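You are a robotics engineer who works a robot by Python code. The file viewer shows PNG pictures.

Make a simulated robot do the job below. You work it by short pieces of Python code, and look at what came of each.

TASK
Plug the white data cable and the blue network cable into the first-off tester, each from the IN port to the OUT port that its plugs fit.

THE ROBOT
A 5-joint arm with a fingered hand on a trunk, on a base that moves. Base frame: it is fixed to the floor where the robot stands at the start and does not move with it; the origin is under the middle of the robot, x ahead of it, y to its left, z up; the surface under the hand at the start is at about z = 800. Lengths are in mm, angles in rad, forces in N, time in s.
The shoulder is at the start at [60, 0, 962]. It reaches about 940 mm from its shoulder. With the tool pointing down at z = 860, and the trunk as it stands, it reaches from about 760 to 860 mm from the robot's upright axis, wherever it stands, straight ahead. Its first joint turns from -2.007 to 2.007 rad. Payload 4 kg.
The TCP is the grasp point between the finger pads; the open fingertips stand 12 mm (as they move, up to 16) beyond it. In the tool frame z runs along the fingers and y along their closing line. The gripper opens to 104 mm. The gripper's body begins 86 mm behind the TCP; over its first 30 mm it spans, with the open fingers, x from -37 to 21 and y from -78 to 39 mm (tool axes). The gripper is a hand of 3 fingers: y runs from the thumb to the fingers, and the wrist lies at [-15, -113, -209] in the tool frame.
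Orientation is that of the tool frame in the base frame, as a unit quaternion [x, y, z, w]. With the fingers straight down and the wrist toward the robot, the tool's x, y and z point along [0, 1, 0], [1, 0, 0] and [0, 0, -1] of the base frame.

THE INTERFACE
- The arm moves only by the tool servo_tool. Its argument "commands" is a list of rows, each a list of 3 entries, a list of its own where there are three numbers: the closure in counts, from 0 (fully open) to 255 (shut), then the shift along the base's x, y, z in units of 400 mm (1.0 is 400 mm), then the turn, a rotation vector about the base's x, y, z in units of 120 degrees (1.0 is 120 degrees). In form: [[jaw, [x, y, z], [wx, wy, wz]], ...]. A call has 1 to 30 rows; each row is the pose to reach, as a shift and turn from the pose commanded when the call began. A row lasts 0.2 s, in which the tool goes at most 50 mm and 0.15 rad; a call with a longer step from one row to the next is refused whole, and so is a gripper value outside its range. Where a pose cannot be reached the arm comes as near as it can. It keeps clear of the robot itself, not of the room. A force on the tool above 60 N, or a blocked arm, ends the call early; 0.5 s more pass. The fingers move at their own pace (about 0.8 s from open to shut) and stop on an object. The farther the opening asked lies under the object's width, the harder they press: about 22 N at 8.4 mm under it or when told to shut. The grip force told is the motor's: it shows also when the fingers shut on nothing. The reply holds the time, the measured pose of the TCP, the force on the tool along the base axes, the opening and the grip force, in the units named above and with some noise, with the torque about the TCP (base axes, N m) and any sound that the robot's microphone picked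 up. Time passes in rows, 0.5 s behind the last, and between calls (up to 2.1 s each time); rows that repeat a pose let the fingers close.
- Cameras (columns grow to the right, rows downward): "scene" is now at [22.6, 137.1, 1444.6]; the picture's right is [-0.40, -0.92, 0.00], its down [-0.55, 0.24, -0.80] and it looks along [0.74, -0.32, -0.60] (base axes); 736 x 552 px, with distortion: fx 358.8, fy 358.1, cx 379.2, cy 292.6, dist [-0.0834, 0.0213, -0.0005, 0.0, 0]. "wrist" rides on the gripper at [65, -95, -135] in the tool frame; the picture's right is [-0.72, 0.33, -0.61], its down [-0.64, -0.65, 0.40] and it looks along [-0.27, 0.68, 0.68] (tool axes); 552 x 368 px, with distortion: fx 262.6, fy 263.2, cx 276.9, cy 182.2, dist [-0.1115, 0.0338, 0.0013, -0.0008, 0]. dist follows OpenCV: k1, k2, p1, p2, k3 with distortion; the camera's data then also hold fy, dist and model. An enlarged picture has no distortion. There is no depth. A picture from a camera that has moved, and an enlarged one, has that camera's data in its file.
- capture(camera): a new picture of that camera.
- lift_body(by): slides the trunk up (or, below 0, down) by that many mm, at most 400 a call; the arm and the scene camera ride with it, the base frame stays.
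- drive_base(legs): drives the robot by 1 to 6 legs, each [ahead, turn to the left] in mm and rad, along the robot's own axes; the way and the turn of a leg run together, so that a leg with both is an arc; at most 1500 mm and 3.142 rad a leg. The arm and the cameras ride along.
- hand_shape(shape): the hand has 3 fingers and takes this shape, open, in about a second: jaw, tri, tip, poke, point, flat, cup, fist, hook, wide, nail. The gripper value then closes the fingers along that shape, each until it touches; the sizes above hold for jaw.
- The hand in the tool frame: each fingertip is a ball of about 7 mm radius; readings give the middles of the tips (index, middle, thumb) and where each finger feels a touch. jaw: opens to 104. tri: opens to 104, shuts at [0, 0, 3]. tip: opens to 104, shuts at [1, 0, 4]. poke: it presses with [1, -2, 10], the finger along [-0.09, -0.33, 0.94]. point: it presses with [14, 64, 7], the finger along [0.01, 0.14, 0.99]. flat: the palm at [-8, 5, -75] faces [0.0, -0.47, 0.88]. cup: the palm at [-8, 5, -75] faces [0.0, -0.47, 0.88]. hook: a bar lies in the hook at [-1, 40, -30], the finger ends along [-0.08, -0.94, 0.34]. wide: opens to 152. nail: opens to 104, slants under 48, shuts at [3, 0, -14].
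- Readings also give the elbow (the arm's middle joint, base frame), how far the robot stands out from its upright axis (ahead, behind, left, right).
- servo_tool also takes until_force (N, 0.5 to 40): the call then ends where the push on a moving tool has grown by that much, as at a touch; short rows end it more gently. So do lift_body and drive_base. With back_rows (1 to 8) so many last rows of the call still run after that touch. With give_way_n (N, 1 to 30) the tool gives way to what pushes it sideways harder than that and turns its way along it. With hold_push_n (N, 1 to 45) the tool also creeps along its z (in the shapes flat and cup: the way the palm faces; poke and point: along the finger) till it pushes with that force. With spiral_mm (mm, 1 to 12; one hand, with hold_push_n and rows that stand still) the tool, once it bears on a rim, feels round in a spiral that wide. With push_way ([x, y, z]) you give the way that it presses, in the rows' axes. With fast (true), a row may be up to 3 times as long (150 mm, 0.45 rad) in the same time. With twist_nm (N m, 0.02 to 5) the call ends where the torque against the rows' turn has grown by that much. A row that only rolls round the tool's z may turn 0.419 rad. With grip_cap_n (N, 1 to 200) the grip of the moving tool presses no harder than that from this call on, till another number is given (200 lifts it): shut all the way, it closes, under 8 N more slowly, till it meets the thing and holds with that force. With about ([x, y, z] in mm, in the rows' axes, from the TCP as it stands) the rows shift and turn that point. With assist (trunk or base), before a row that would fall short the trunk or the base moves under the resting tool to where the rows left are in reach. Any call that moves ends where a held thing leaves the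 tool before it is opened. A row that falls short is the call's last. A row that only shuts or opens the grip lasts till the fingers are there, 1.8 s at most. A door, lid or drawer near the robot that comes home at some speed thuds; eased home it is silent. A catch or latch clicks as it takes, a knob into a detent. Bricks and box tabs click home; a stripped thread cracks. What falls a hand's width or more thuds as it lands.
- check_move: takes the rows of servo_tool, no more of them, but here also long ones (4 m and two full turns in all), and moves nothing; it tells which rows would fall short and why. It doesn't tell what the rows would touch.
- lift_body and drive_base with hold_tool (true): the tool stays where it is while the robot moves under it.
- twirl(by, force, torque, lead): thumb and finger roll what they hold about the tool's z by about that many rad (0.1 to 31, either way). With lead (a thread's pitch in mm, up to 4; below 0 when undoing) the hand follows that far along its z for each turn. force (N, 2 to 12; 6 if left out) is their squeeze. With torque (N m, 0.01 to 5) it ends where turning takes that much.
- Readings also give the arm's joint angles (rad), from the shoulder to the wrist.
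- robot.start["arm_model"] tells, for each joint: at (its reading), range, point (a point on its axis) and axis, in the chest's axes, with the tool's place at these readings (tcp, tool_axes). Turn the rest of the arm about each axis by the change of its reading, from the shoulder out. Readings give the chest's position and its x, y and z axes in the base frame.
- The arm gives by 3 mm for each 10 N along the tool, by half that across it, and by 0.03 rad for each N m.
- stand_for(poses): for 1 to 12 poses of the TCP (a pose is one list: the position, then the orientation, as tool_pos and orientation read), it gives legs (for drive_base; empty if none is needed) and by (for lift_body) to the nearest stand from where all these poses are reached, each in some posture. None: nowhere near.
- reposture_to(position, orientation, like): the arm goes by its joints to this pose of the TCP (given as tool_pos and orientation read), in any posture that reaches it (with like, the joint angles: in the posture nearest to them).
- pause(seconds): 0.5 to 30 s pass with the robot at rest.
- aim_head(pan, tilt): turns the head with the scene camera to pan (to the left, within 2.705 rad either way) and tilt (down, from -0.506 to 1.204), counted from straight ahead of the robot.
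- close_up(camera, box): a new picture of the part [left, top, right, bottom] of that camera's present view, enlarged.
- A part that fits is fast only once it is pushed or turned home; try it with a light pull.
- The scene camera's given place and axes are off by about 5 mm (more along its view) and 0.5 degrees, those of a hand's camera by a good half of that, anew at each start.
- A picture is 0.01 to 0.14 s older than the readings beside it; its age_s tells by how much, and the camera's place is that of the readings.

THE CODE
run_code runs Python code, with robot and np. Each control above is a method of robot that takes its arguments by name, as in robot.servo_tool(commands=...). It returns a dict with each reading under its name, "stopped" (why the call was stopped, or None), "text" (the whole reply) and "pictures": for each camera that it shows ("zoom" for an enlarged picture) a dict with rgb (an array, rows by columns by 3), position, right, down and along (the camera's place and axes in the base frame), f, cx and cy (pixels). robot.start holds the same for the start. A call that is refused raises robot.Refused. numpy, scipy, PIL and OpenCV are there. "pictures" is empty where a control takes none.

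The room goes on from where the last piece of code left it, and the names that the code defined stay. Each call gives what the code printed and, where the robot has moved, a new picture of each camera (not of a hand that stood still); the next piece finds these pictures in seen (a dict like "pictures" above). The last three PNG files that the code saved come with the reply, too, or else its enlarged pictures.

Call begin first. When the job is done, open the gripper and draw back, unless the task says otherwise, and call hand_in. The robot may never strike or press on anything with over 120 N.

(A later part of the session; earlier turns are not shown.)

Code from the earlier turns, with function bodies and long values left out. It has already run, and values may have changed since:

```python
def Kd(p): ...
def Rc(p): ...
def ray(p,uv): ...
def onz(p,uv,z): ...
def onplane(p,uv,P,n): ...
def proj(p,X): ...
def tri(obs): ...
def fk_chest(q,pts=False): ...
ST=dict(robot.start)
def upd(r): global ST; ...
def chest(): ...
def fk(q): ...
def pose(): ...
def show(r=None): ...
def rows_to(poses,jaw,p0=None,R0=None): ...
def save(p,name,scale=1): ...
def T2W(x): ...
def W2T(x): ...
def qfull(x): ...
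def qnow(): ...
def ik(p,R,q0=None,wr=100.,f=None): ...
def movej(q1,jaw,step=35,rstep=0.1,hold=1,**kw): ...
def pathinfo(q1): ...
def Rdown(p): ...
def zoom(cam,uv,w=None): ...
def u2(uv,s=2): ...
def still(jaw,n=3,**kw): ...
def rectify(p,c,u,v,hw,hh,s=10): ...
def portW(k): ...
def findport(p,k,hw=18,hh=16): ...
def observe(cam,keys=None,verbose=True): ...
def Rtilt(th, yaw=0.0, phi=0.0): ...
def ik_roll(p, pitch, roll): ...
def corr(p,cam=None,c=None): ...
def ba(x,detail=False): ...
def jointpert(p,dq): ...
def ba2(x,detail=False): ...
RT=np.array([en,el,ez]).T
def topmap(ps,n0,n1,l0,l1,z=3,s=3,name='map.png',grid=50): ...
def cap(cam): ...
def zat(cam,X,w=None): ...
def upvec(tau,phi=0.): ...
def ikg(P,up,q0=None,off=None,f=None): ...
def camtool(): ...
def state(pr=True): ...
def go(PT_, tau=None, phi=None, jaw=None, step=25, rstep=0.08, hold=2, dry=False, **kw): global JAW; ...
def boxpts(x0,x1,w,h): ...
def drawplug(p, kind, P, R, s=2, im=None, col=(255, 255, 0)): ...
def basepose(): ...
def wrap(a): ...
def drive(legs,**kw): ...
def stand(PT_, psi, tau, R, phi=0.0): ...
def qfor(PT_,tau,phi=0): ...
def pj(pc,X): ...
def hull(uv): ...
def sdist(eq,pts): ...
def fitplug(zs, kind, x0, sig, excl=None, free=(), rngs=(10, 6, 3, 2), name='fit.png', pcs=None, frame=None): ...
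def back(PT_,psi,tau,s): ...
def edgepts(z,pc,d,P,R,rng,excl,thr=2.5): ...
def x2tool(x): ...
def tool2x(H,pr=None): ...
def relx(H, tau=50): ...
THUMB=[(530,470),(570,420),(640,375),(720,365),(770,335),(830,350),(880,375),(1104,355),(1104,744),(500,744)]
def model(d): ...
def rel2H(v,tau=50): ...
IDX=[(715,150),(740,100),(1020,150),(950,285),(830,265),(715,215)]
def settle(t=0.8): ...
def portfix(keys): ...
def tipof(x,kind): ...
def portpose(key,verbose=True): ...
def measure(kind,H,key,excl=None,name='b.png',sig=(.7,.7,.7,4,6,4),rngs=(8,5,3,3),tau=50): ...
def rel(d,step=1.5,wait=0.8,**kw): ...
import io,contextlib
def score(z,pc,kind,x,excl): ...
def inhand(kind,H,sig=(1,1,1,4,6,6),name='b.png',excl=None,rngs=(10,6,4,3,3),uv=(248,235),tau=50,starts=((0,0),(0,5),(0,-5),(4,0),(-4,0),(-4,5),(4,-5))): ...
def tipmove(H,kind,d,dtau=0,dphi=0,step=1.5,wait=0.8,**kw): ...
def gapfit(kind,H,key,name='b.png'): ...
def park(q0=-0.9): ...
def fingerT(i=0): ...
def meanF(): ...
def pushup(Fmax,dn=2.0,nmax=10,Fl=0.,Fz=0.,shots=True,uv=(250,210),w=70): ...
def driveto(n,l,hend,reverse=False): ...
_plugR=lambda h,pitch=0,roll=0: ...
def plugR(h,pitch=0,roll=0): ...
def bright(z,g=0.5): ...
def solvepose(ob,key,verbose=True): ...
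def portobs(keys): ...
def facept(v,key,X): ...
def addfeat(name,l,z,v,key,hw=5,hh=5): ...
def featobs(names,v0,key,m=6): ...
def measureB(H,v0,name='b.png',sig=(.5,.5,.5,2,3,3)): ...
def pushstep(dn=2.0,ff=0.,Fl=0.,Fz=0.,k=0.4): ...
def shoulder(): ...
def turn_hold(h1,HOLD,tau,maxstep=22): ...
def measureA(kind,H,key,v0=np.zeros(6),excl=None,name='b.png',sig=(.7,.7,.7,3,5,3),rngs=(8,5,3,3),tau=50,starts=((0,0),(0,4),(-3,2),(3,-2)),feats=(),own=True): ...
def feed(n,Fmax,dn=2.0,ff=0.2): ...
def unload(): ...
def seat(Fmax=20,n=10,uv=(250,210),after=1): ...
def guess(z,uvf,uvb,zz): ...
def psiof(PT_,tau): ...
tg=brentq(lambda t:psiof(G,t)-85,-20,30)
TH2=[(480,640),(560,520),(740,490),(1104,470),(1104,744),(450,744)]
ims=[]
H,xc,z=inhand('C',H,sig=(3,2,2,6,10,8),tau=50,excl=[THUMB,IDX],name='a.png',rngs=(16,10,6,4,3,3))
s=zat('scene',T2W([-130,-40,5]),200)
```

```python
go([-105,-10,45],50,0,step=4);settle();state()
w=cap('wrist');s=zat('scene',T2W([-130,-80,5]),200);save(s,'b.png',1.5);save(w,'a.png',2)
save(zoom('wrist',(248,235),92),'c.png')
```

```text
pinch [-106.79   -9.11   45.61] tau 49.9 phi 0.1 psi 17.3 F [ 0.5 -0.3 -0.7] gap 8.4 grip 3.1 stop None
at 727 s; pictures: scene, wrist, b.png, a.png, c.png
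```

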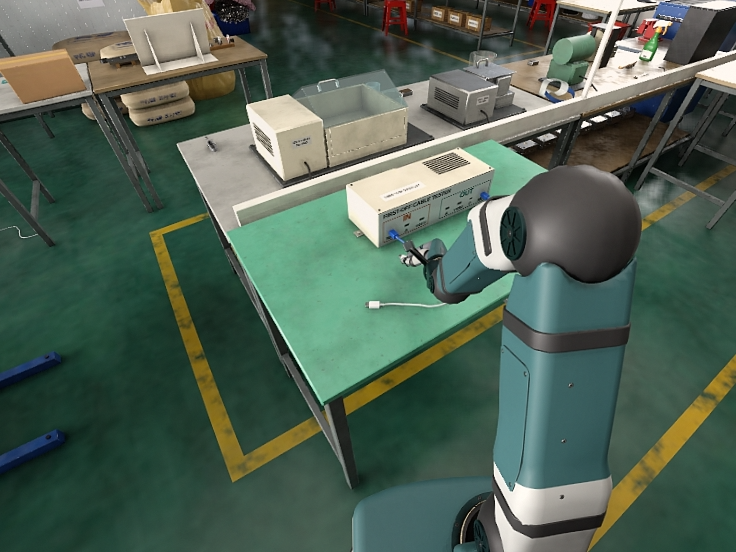

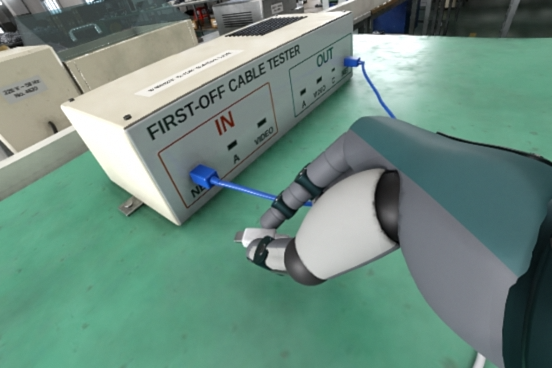

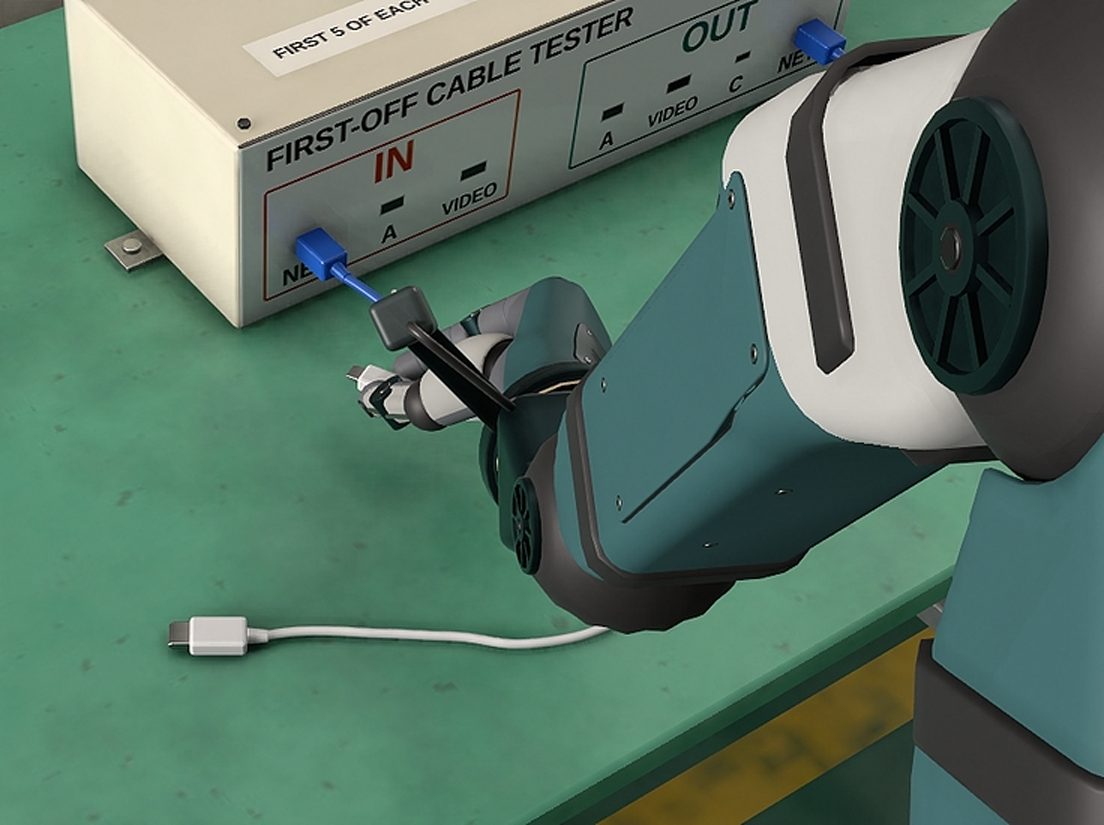

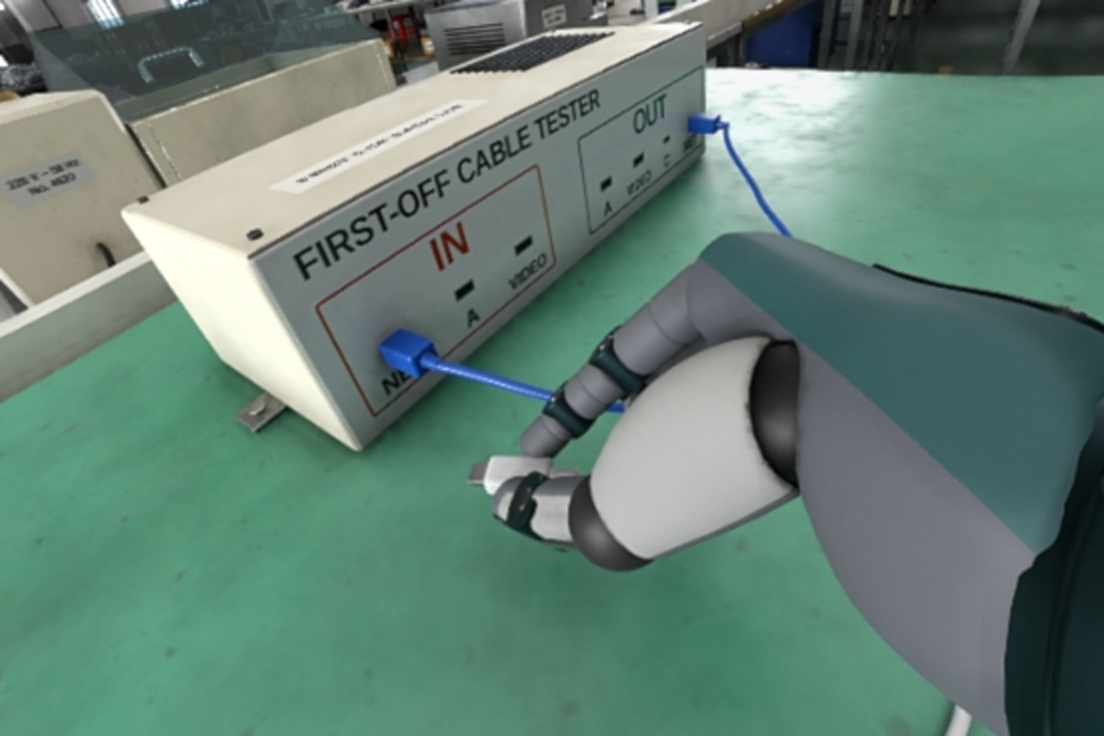

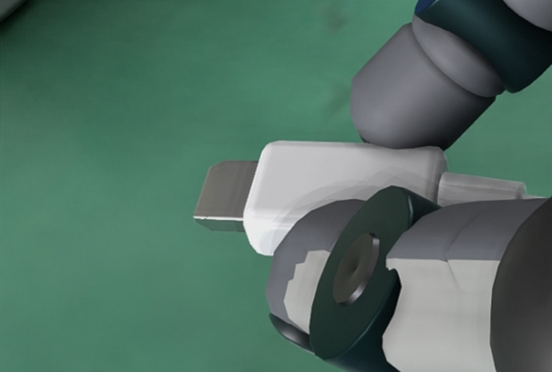

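```python
WS=[w]
for P in ([-125,-45,55],[-140,-85,55],[-150,-125,55]):
    go(P,50,0,step=8);settle(0.5);state();WS.append(cap('wrist'))
save(np.vstack([np.hstack([x['rgb'] for x in WS[:2]]),np.hstack([x['rgb'] for x in WS[2:]])]),'a.png')
s=zat('scene',T2W([-130,-80,5]),200);save(s,'b.png',1.5)
def bluemask(im):
    im=im.astype(int);return (im[...,2]>im[...,1]+35)&(im[...,2]>im[...,0]+50)
from scipy.ndimage import distance_transform_edt as edt,map_coordinates
def bluecurve(ps,ns,lr=(-160,-25)):
    D=[edt(~bluemask(p['rgb']))-edt(bluemask(p['rgb'])) for p in ps]
    for n in ns:
        L,Z=np.meshgrid(np.arange(lr[0],lr[1],0.5),np.arange(1,45,0.5));X=T2W([0,0,0])+np.c_[np.full(L.size,n),L.ravel(),Z.ravel()]@RT.T
        ds=[]
        for p,d in zip(ps,D):
            uv=proj(corr(p),X);ds.append(np.minimum(map_coordinates(d,[uv[:,1],uv[:,0]],order=1,cval=4),3))
        ds=np.array(ds);i=np.argmin(ds.sum(0));print(n,L.ravel()[i],Z.ravel()[i],ds[:,i].round(1))
bluecurve(WS+[s],range(-50,-150,-10))
```

```text
pinch [-125.09  -45.14   54.99] tau 50.3 phi -0.2 psi 13.3 F [ 0.5  0.8 -0.3] gap 8.3 grip 3.1 stop None
pinch [-139.32  -84.87   53.57] tau 49.9 phi 0.1 psi 9.4 F [0.  0.1 0.2] gap 8.3 grip 2.6 stop None
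pinch [-150.82 -124.62   55.24] tau 50.0 phi 0.0 psi 5.7 F [ 0.   0.1 -0.2] gap 8.3 grip 3.0 stop None
-50 -42.0 37.0 [-2.9 -2.5 -3.4 -3.4 -3. ]
-60 -46.0 34.5 [-2.1 -3.  -3.  -3.1 -3. ]
-70 -53.5 27.5 [-1.9 -3.  -3.  -3.1 -1.2]
-80 -56.0 29.5 [ 3.  -2.2 -2.6 -2.8 -2.6]
-90 -57.5 32.5 [ 3.  -1.6 -3.  -1.1 -2.9]
-100 -63.5 31.5 [ 3.   0.9 -2.9 -0.7 -3. ]
-110 -79.0 24.0 [ 3.   1.6 -1.4 -2.6 -2.8]
-120 -70.0 36.5 [ 3.  -1.5 -1.   3.  -2.9]
-130 -107.5 18.5 [ 3.   3.   3.  -2.9 -2.9]
-140 -113.0 20.5 [ 3.   3.  -0.9 -1.5 -3. ]
at 735 s; pictures: scene, wrist, a.png, b.png
```

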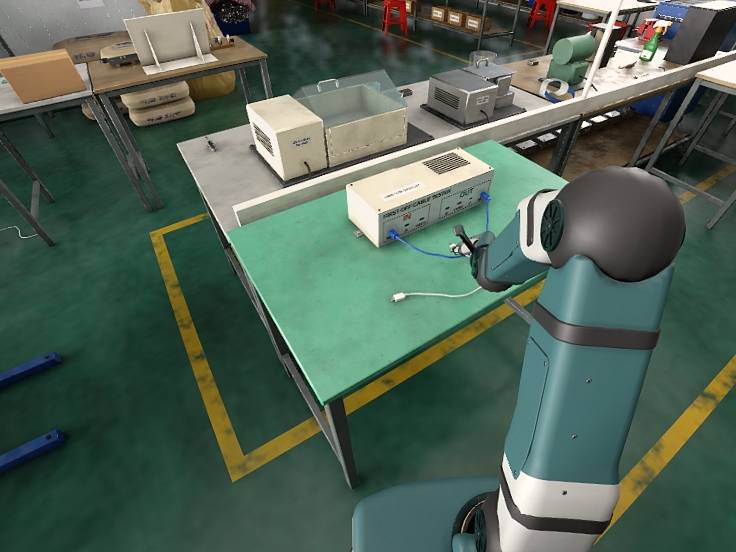

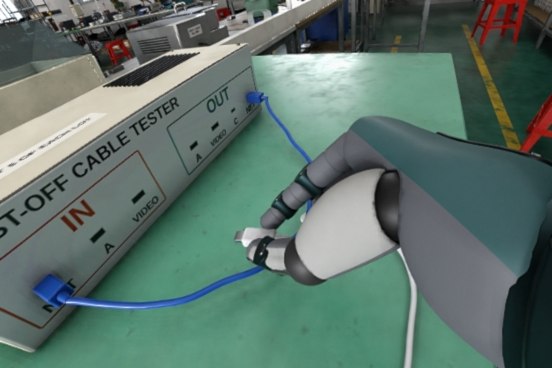

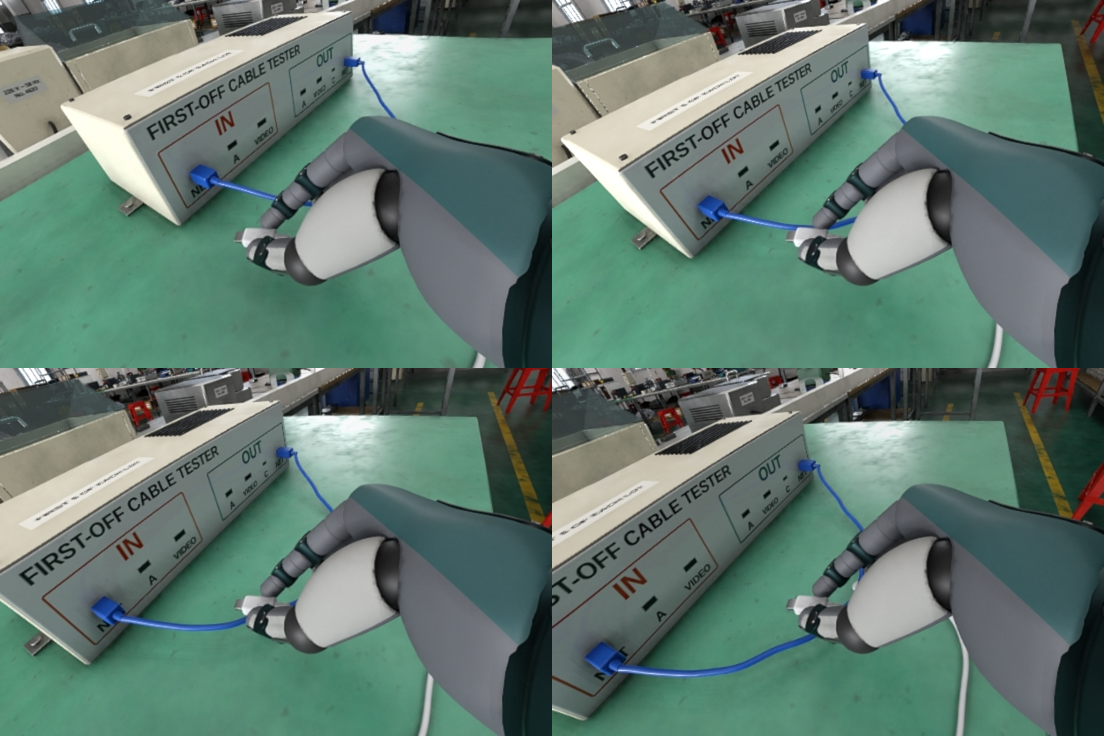

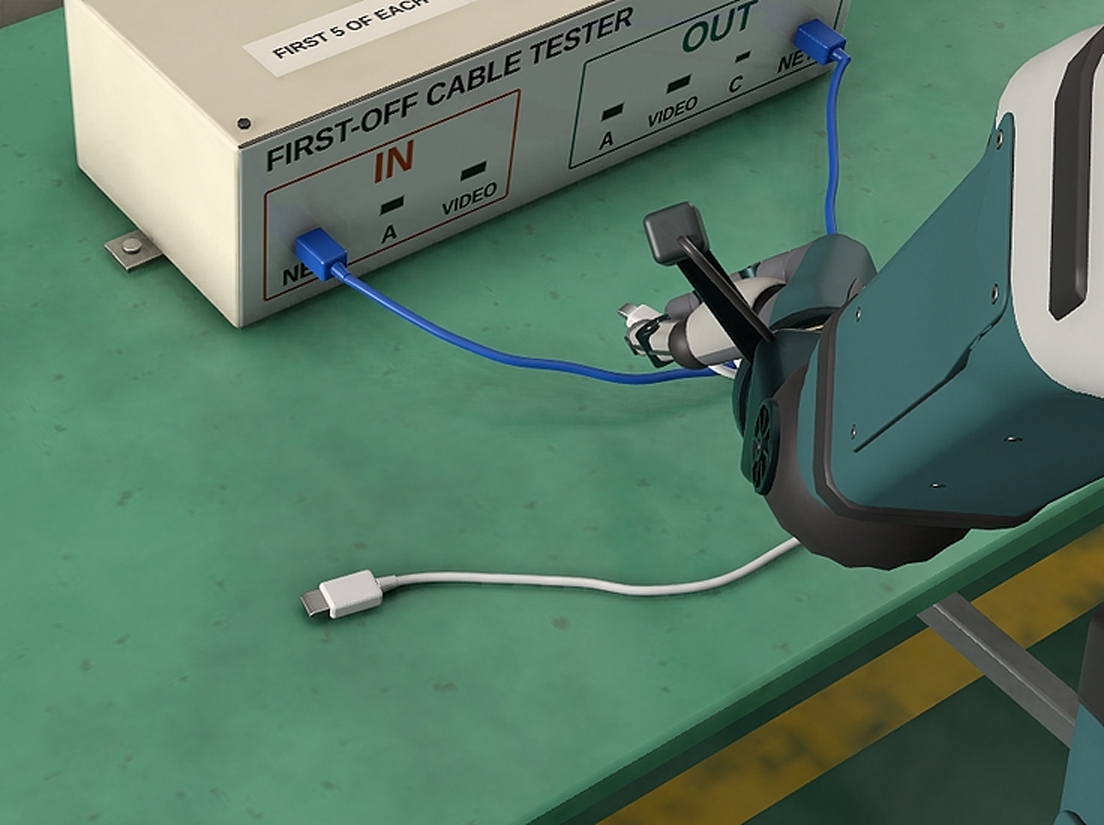

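```python
WS=[]
for P in ([-100,-160,55],[-60,-200,50],[-55,-240,45]):
    go(P,50,0,step=8);settle(0.5);state();WS.append(cap('wrist'))
WS.append(zoom('wrist',(248,235),92));WS[-1]['rgb']=WS[-1]['rgb'][:368]
save(np.vstack([np.hstack([x['rgb'] for x in WS[:2]]),np.hstack([x['rgb'] for x in WS[2:]])]),'a.png')
s=zat('scene',T2W([-130,-140,5]),200);save(s,'b.png',1.5)
```

```text
pinch [ -99.03 -160.23   56.48] tau 50.1 phi -0.1 psi 6.0 F [-0.4  0.1  0.1] gap 8.3 grip 2.5 stop None
pinch [ -60.03 -201.28   49.46] tau 49.8 phi 0.0 psi 5.6 F [-1.7 -0.2 -0.3] gap 8.3 grip 2.6 stop None
pinch [ -54.92 -238.44   44.14] tau 50.1 phi 0.2 psi 3.5 F [ 0.1 -1.1  0.9] gap 8.3 grip 3.4 stop None
at 747 s; pictures: scene, wrist, a.png, b.png
```

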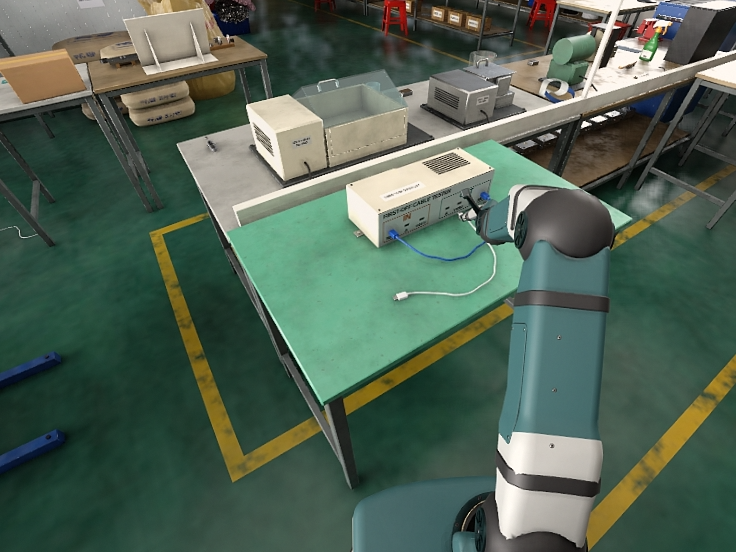

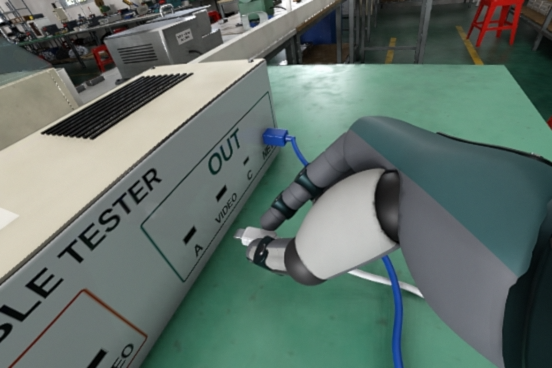

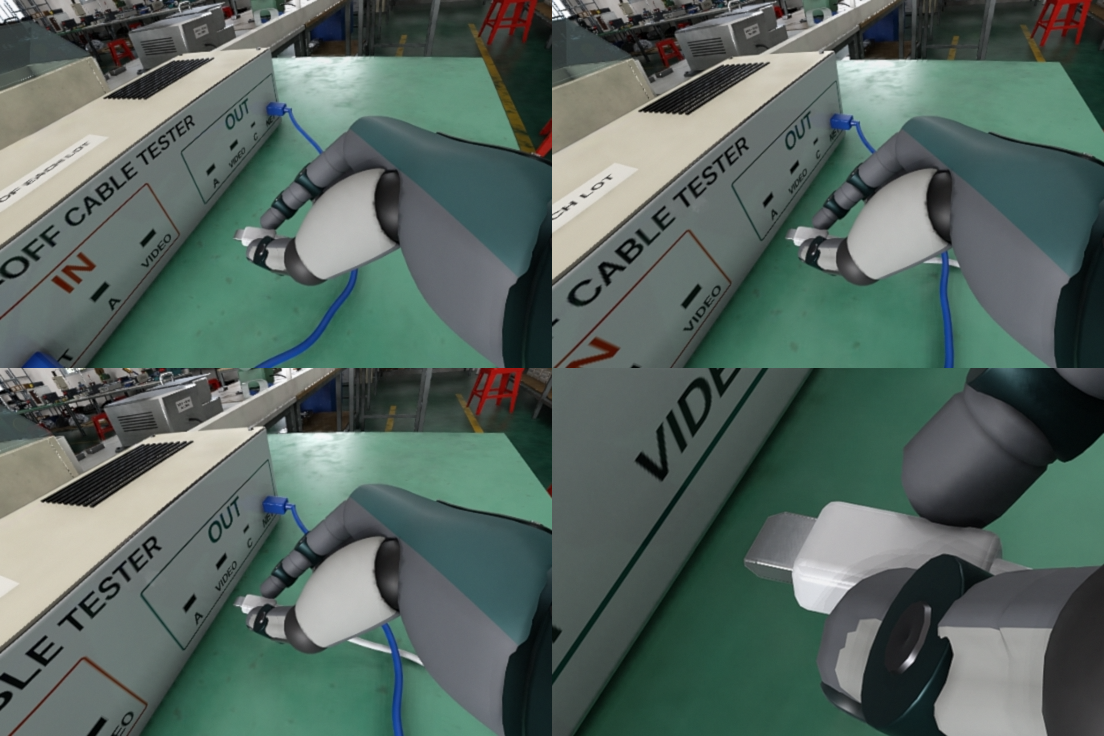

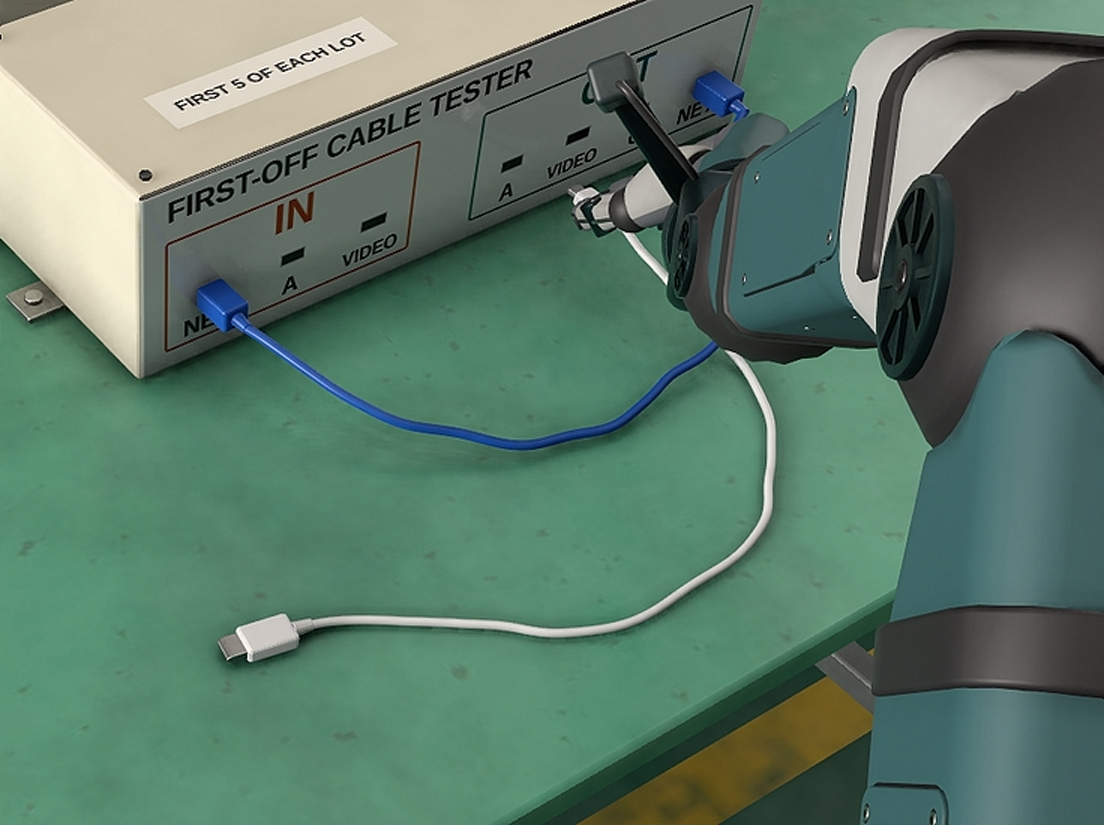

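```python
go([-48,-245,18],50,0,step=5);settle(0.5);state()
rel([0,0,-12],step=0.8,until_force=2)
a1=zoom('wrist',(248,235),92)['rgb']
JAW=200;still(JAW,4);rel([0,0,4],step=1.5)
z=zoom('wrist',(248,235),92);P,_,_,ps=state()
xc=fitplug([z],'C',[P[0]+15.5,P[1]+2,3.6,ps+5,0,0],np.array([3,3,0.7,8,4,3]),name='b.png',rngs=(16,12,8,5,3,2),excl=[[TH2]]);save(a1,'a.png')
```

```text
STOP stopped in row 4: the held thing left the tool; the commanded pose is now the measured one
pinch [ -52.62 -241.77   34.83] tau 50.1 phi 0.2 psi 3.5 F [-0.2 -0.1 -1. ] gap 0.0 grip 4.0 stop None
pinch [ -51.37 -240.87   21.57] tau 50.1 phi 0.3 psi 3.6 F [-1.2  0.4 -0.2] gap 0.0 grip 3.8 stop None
   mean F [ 0.01  0.24 -0.18] torque [0.0, -0.01, 0.05] touch [[0.2, 6.2, 4.9], None, [-0.3, -6.8, 5.0]]
pinch [ -52.35 -241.84   25.05] tau 50.0 phi 0.2 psi 3.5 F [-0.  -0.4  0.1] gap 22.6 grip 0.1 stop None
   mean F [0.65 0.   0.02] torque [0.0, 0.03, 0.0] touch [[0.2, 6.2, 4.9], None, [-0.3, -6.8, 5.0]]
pinch [ -52.35 -241.84   25.05] tau 50.0 phi 0.2 psi 3.5 F [-0.  -0.4  0.1] gap 22.6 grip 0.1 stop None
fit [ -38.13 -238.51    3.45   13.11   -1.47    0.11] sd [0.4  0.41 0.68 2.73 3.72 3.  ] med res 0.21 7
at 756 s; pictures: scene, wrist, b0.png, a.png
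```

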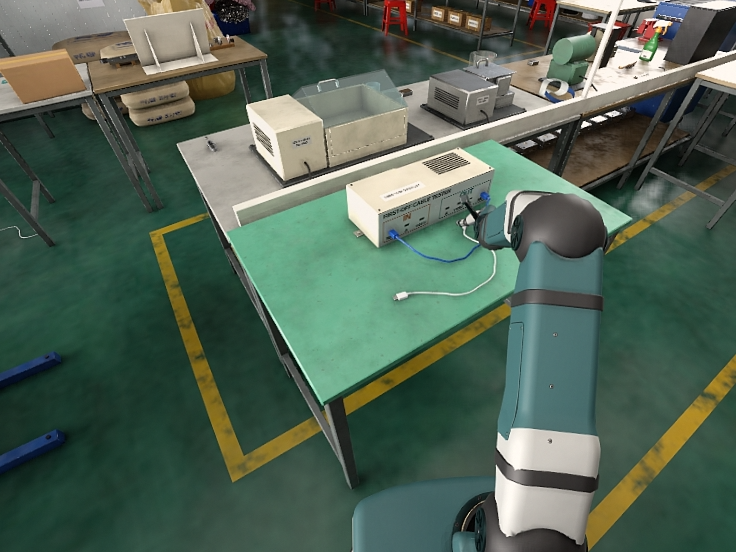

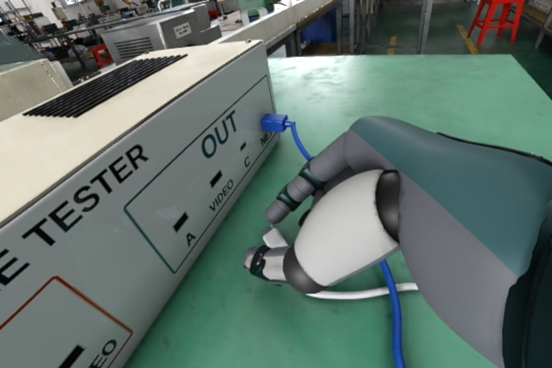

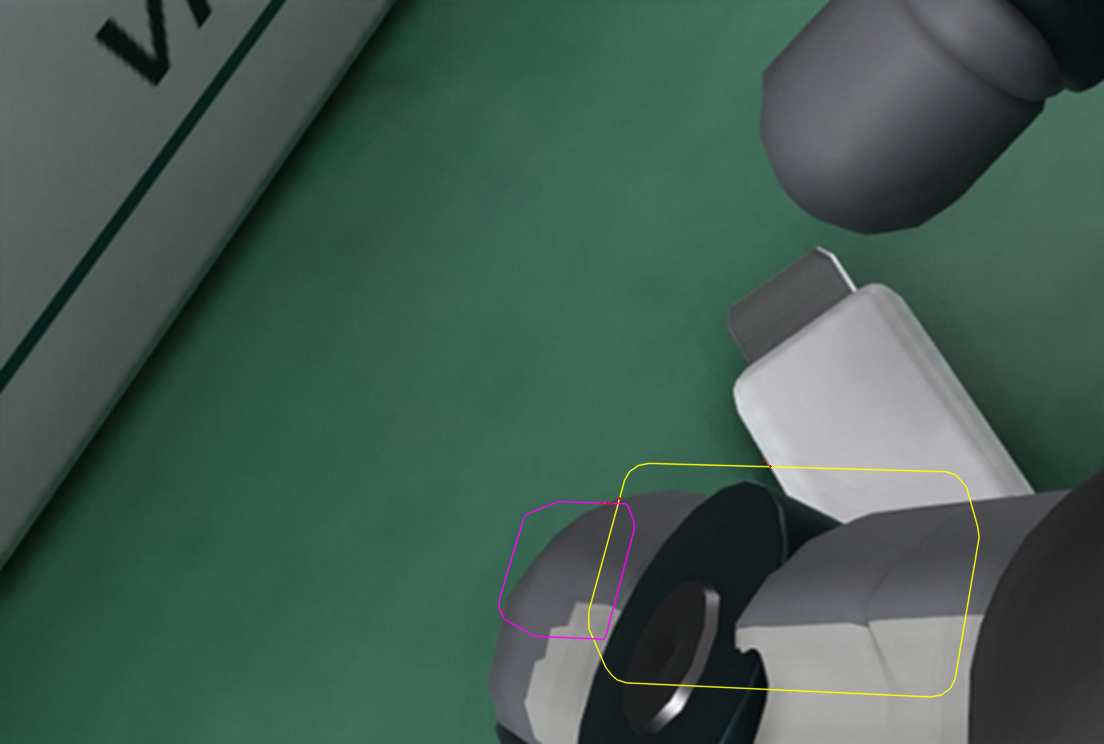

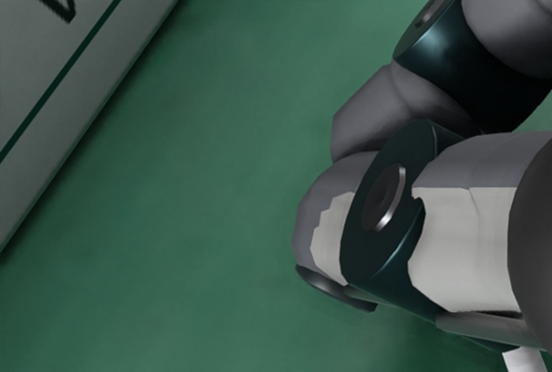

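```python
go([-90,-290,75],50,0,step=8);settle();state()
w=cap('wrist');save(w,'a.png',2)
s=zat('scene',T2W([-130,-140,5]),200);topmap([s],-300,20,-400,150,z=3,s=2,name='b.png')
```

```text
pinch [ -90.5  -288.18   75.64] tau 49.9 phi 0.2 psi -1.2 F [-0.2 -0.4  0.3] gap 22.6 grip 0.0 stop None
at 760 s; pictures: scene, wrist, a.png, b.png
```

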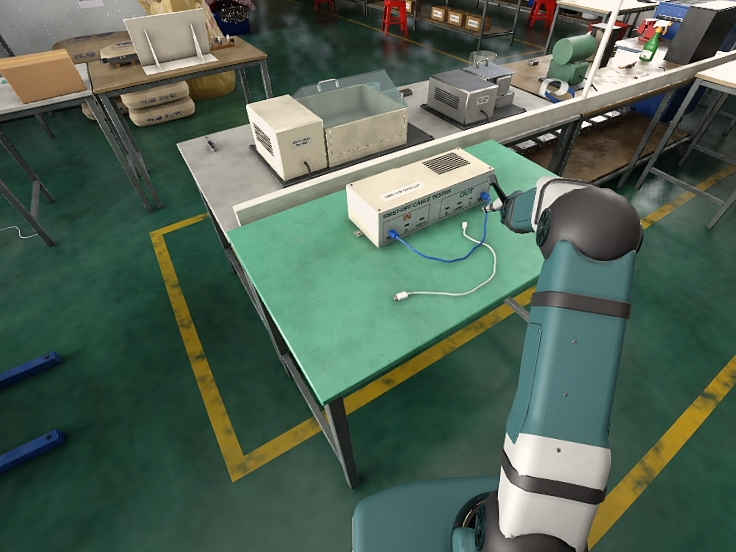

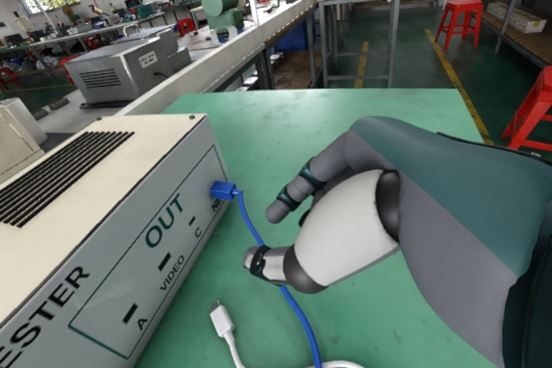

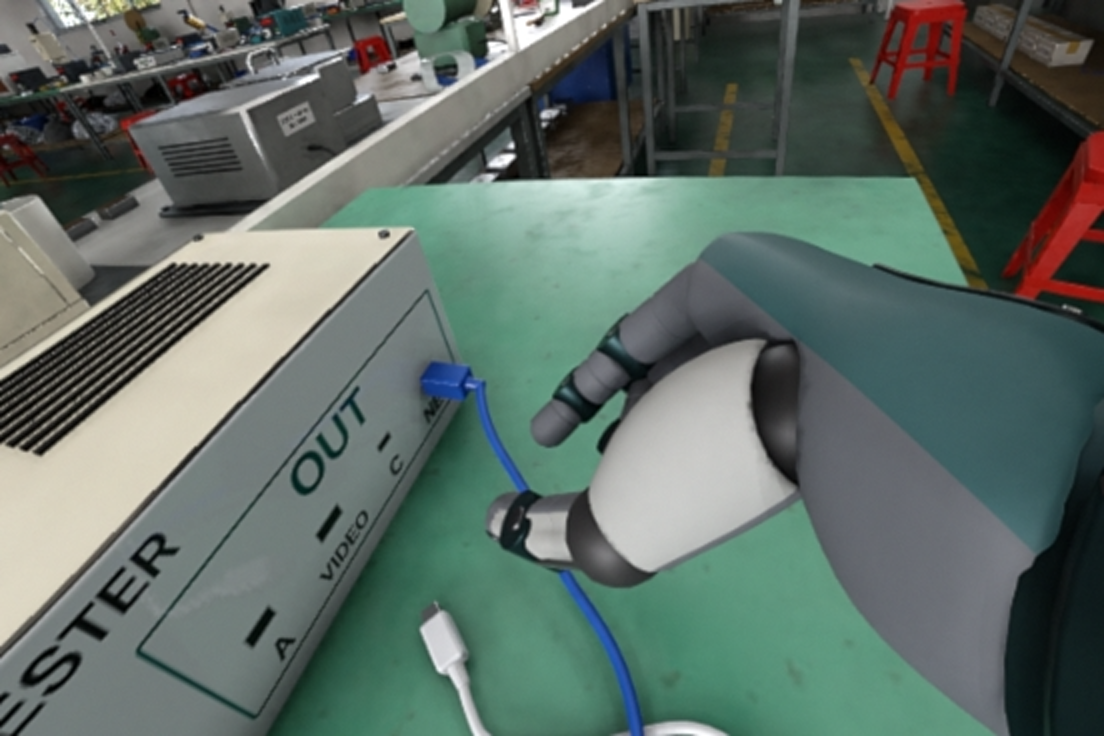

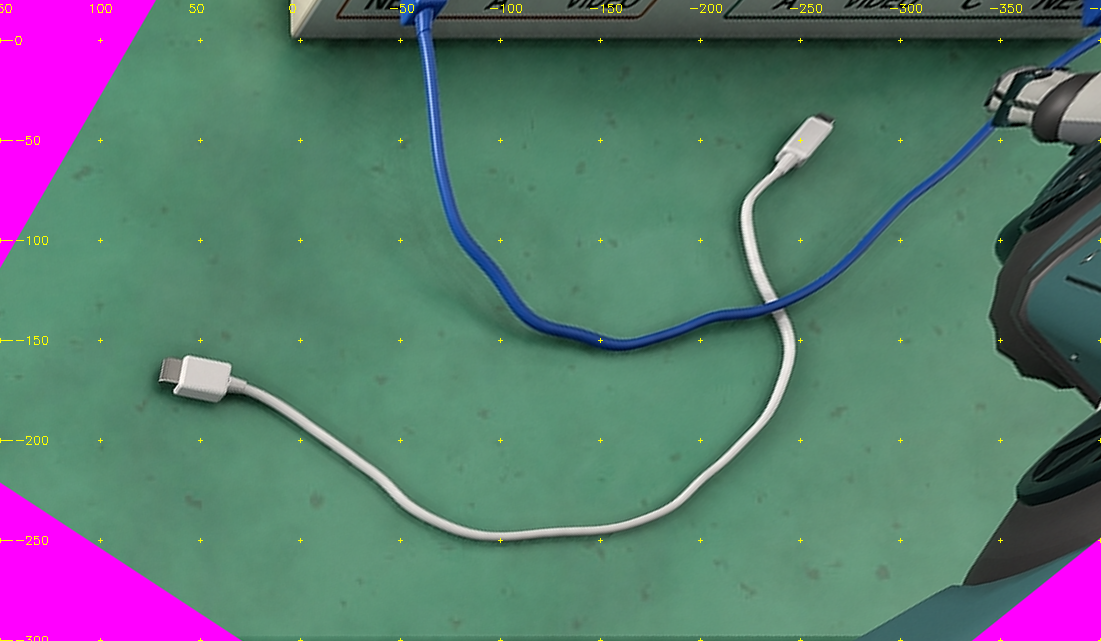

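```python
go([-110,-150,110],50,0,step=15);settle(0.5)
upd(robot.hand_shape(shape='nail'));ims=[];ss=[]
for j in (150,195,225,255):
    JAW=j;still(j,5,grip_cap_n=5);print(j,ST['finger_gap'],ST['fingertips']);ims.append(zoom('wrist',(275,232),138)['rgb'])
    if j==225: s=zat('scene',T2W(state(False)[0]),122)
save(np.vstack([np.hstack(ims[:2]),np.hstack(ims[2:])]),'a.png');save(s,'b.png',1.5)
```

```text
150 43.7 [[1.1, 27.9, -13.5], [-8.5, -3.5, -47.1], [1.2, -28.9, -15.1]]
195 24.7 [[2.4, 20.2, -14.0], [-8.5, -3.5, -47.1], [1.9, -19.5, -15.9]]
225 12.1 [[2.0, 13.3, -13.8], [-8.5, -3.5, -47.1], [2.9, -14.4, -15.0]]
255 0.0 [[4.8, 3.5, -13.9], [-9.1, -4.1, -53.4], [2.4, -7.2, -13.9]]
at 772 s; pictures: scene, wrist, a.png, b.png
```

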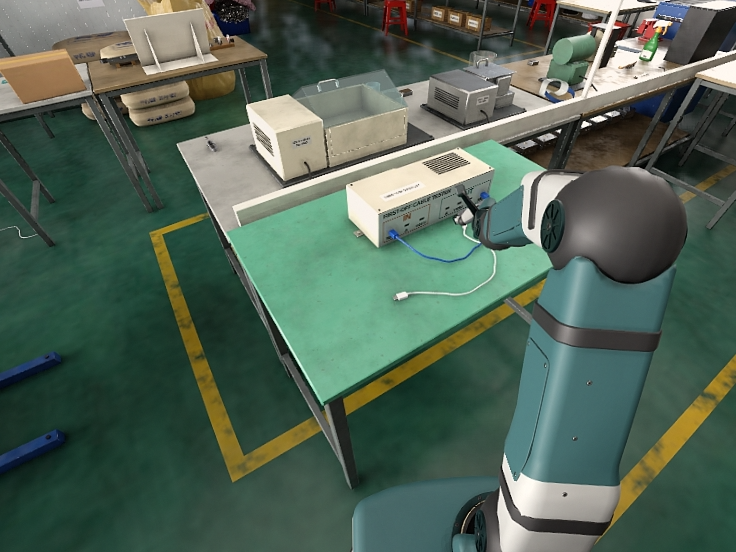

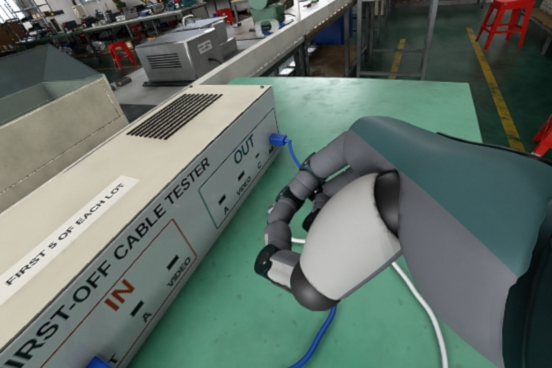

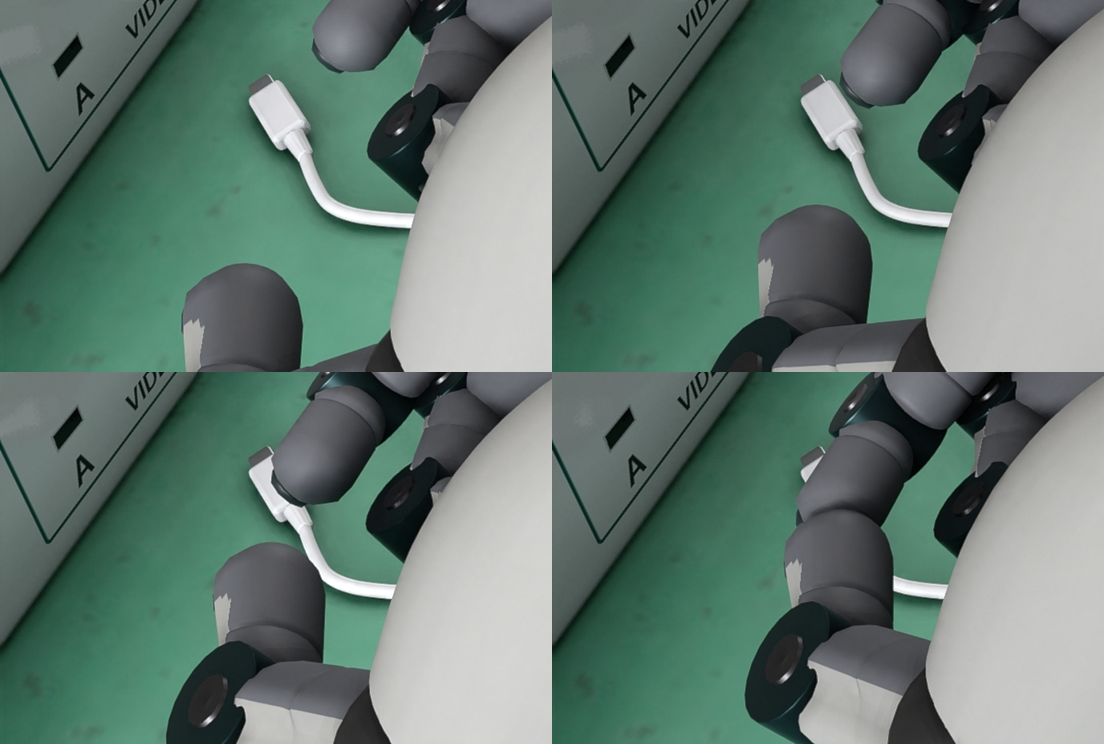

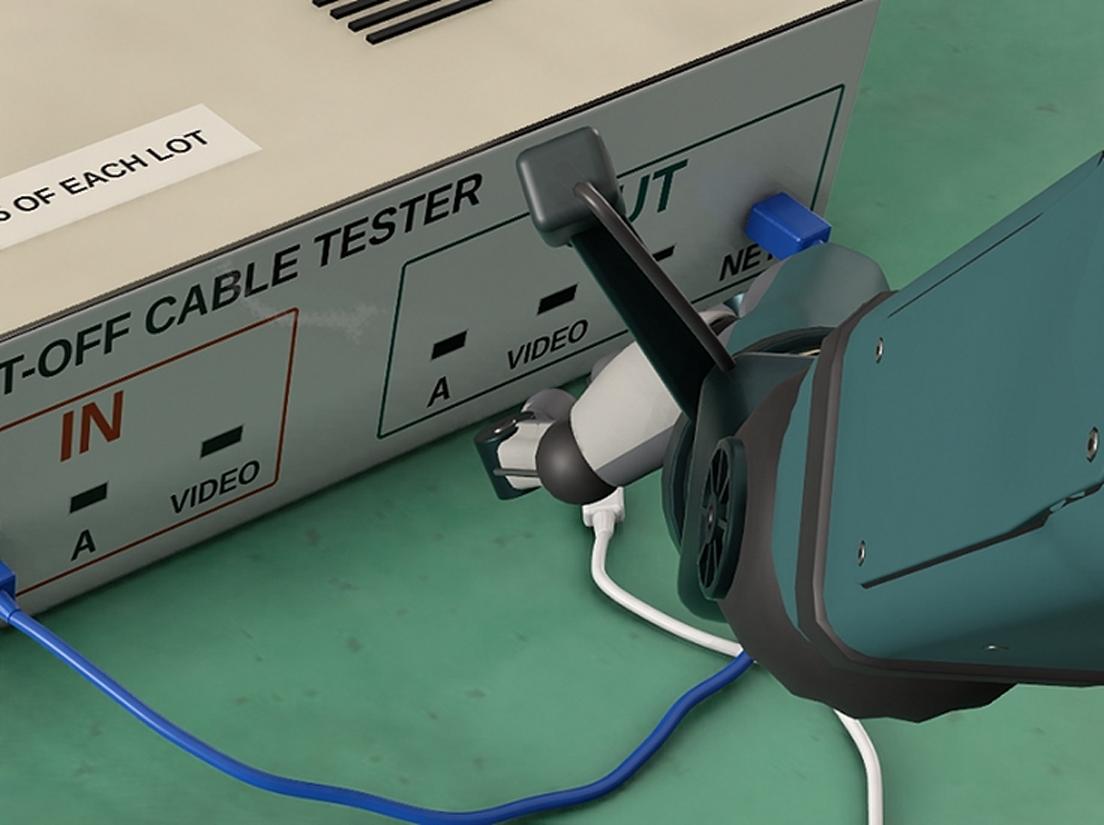

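```python
upd(robot.hand_shape(shape='tip'));JAW=150;still(JAW,4)
go([-62,-236,30],50,0,step=12);settle();state();print(ST['fingertips'],fingerT(0),fingerT(2))
z=zat('wrist',T2W([-50,-252,4]));xc=fitplug([z],'C',[-42,-259,3.6,-42,0,0],np.array([3,3,0.5,8,3,3]),name='a.png',rngs=(20,14,8,5,3,2))
```

```text
pinch [ -61.93 -234.79   30.19] tau 50.4 phi 0.1 psi 3.3 F [0.3 0.3 0.1] gap 43.6 grip 0.1 stop None
[[0.4, 28.6, 3.4], [-8.9, -4.3, -46.9], [-0.7, -29.7, 2.7]] [ -60.116 -264.038   30.382] [ -64.703 -205.906   29.907]
fit [ -43.71 -255.68    4.33  -40.92   -2.54   -2.38] sd [0.2  0.26 0.36 0.13 0.43 0.79] med res 0.51 148
at 779 s; pictures: scene, wrist, a0.png
```

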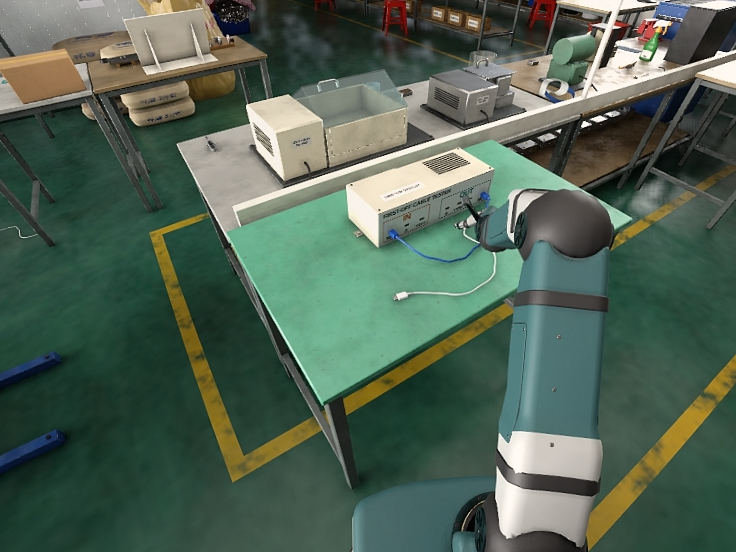

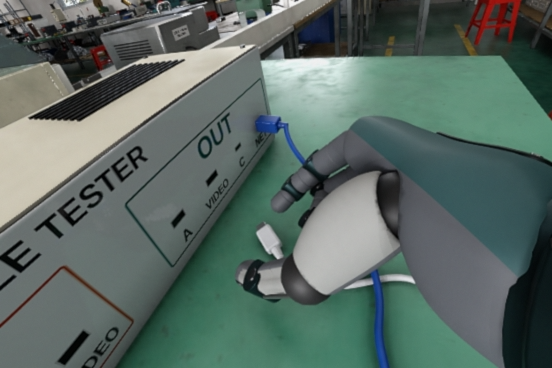

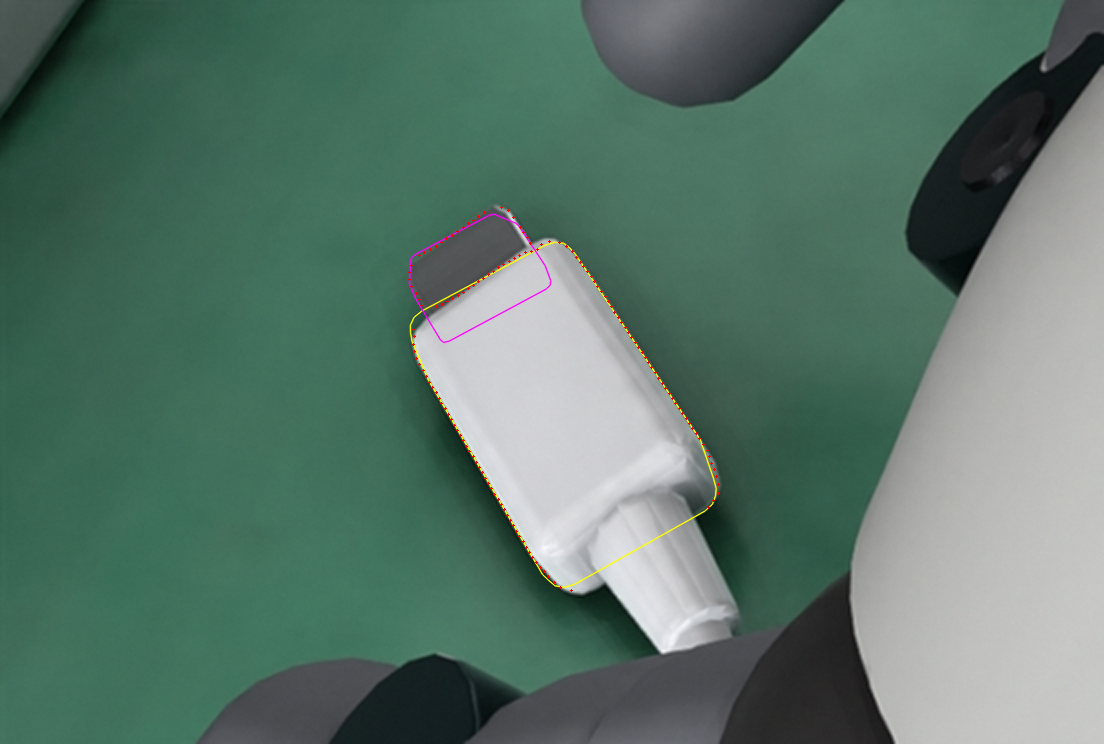

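```python
def fgo(F,i=0,step=2,**kw):
    P,_,_,_=state(False);r=go(P+np.array(F,float)-fingerT(i),step=step,**kw);settle(0.5);return r
def lookC(x,name,kind='C',sig=(3,3,0.7,12,3,8),ex=None):
    z=zat('wrist',T2W(x[:3]-8*plugR(*x[3:6])[:,0]));pc=corr(z);c=[]
    for dh,dr in ((0,0),(10,0),(-10,0),(0,10),(0,-10)):
        with contextlib.redirect_stdout(io.StringIO()): y=fitplug([z],kind,np.array(x[:6])+[0,0,0,dh,0,dr],np.array(sig),name=None,rngs=(24,16,10,6,3,2),excl=[ex])
        c.append((score(z,pc,kind,y,ex),y))
    c.sort(key=lambda t:-t[0]);print([int(a) for a,b in c]);return fitplug([z],kind,c[0][1],np.array(sig),name=name,rngs=(3,2),excl=[ex])
fgo([-57,-267,14],step=3);fgo([-57,-267,6],step=0.8,until_force=1.5);state();print(fingerT(0),ST['touch']);zt=fingerT(0)[2]
ims=[zat('wrist',T2W([-48,-248,4]))['rgb']]
for F in ([-51,-262,zt+0.8],[-46,-256,zt+0.8],[-43,-251,zt+0.8]):
    fgo(F,step=1.2);print(fingerT(0),meanF());ims.append(zat('wrist',T2W([-48,-248,4]))['rgb'])
save(np.vstack([np.hstack(ims[:2]),np.hstack(ims[2:])]),'a.png')
```

```text
STOP stopped in row 11: the force on the tool changed by as much as was asked; the commanded pose now lies on the row's line, as far along as the tool got
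pinch [ -59.06 -238.87    8.54] tau 50.3 phi 0.0 psi 3.2 F [-0.6 -0.8  1.9] gap 42.7 grip 0.0 stop None
[ -57.318 -268.119    8.707] [None, None, [-5.4, -31.1, 12.2]]
[ -50.489 -261.991    9.005] [0.611 0.226 1.32 ]
[ -45.938 -255.453   10.907] [-0.303 -0.107 -0.07 ]
[ -40.863 -249.433    9.244] [-0.172  0.064  2.34 ]
at 792 s; pictures: scene, wrist, a.png
```

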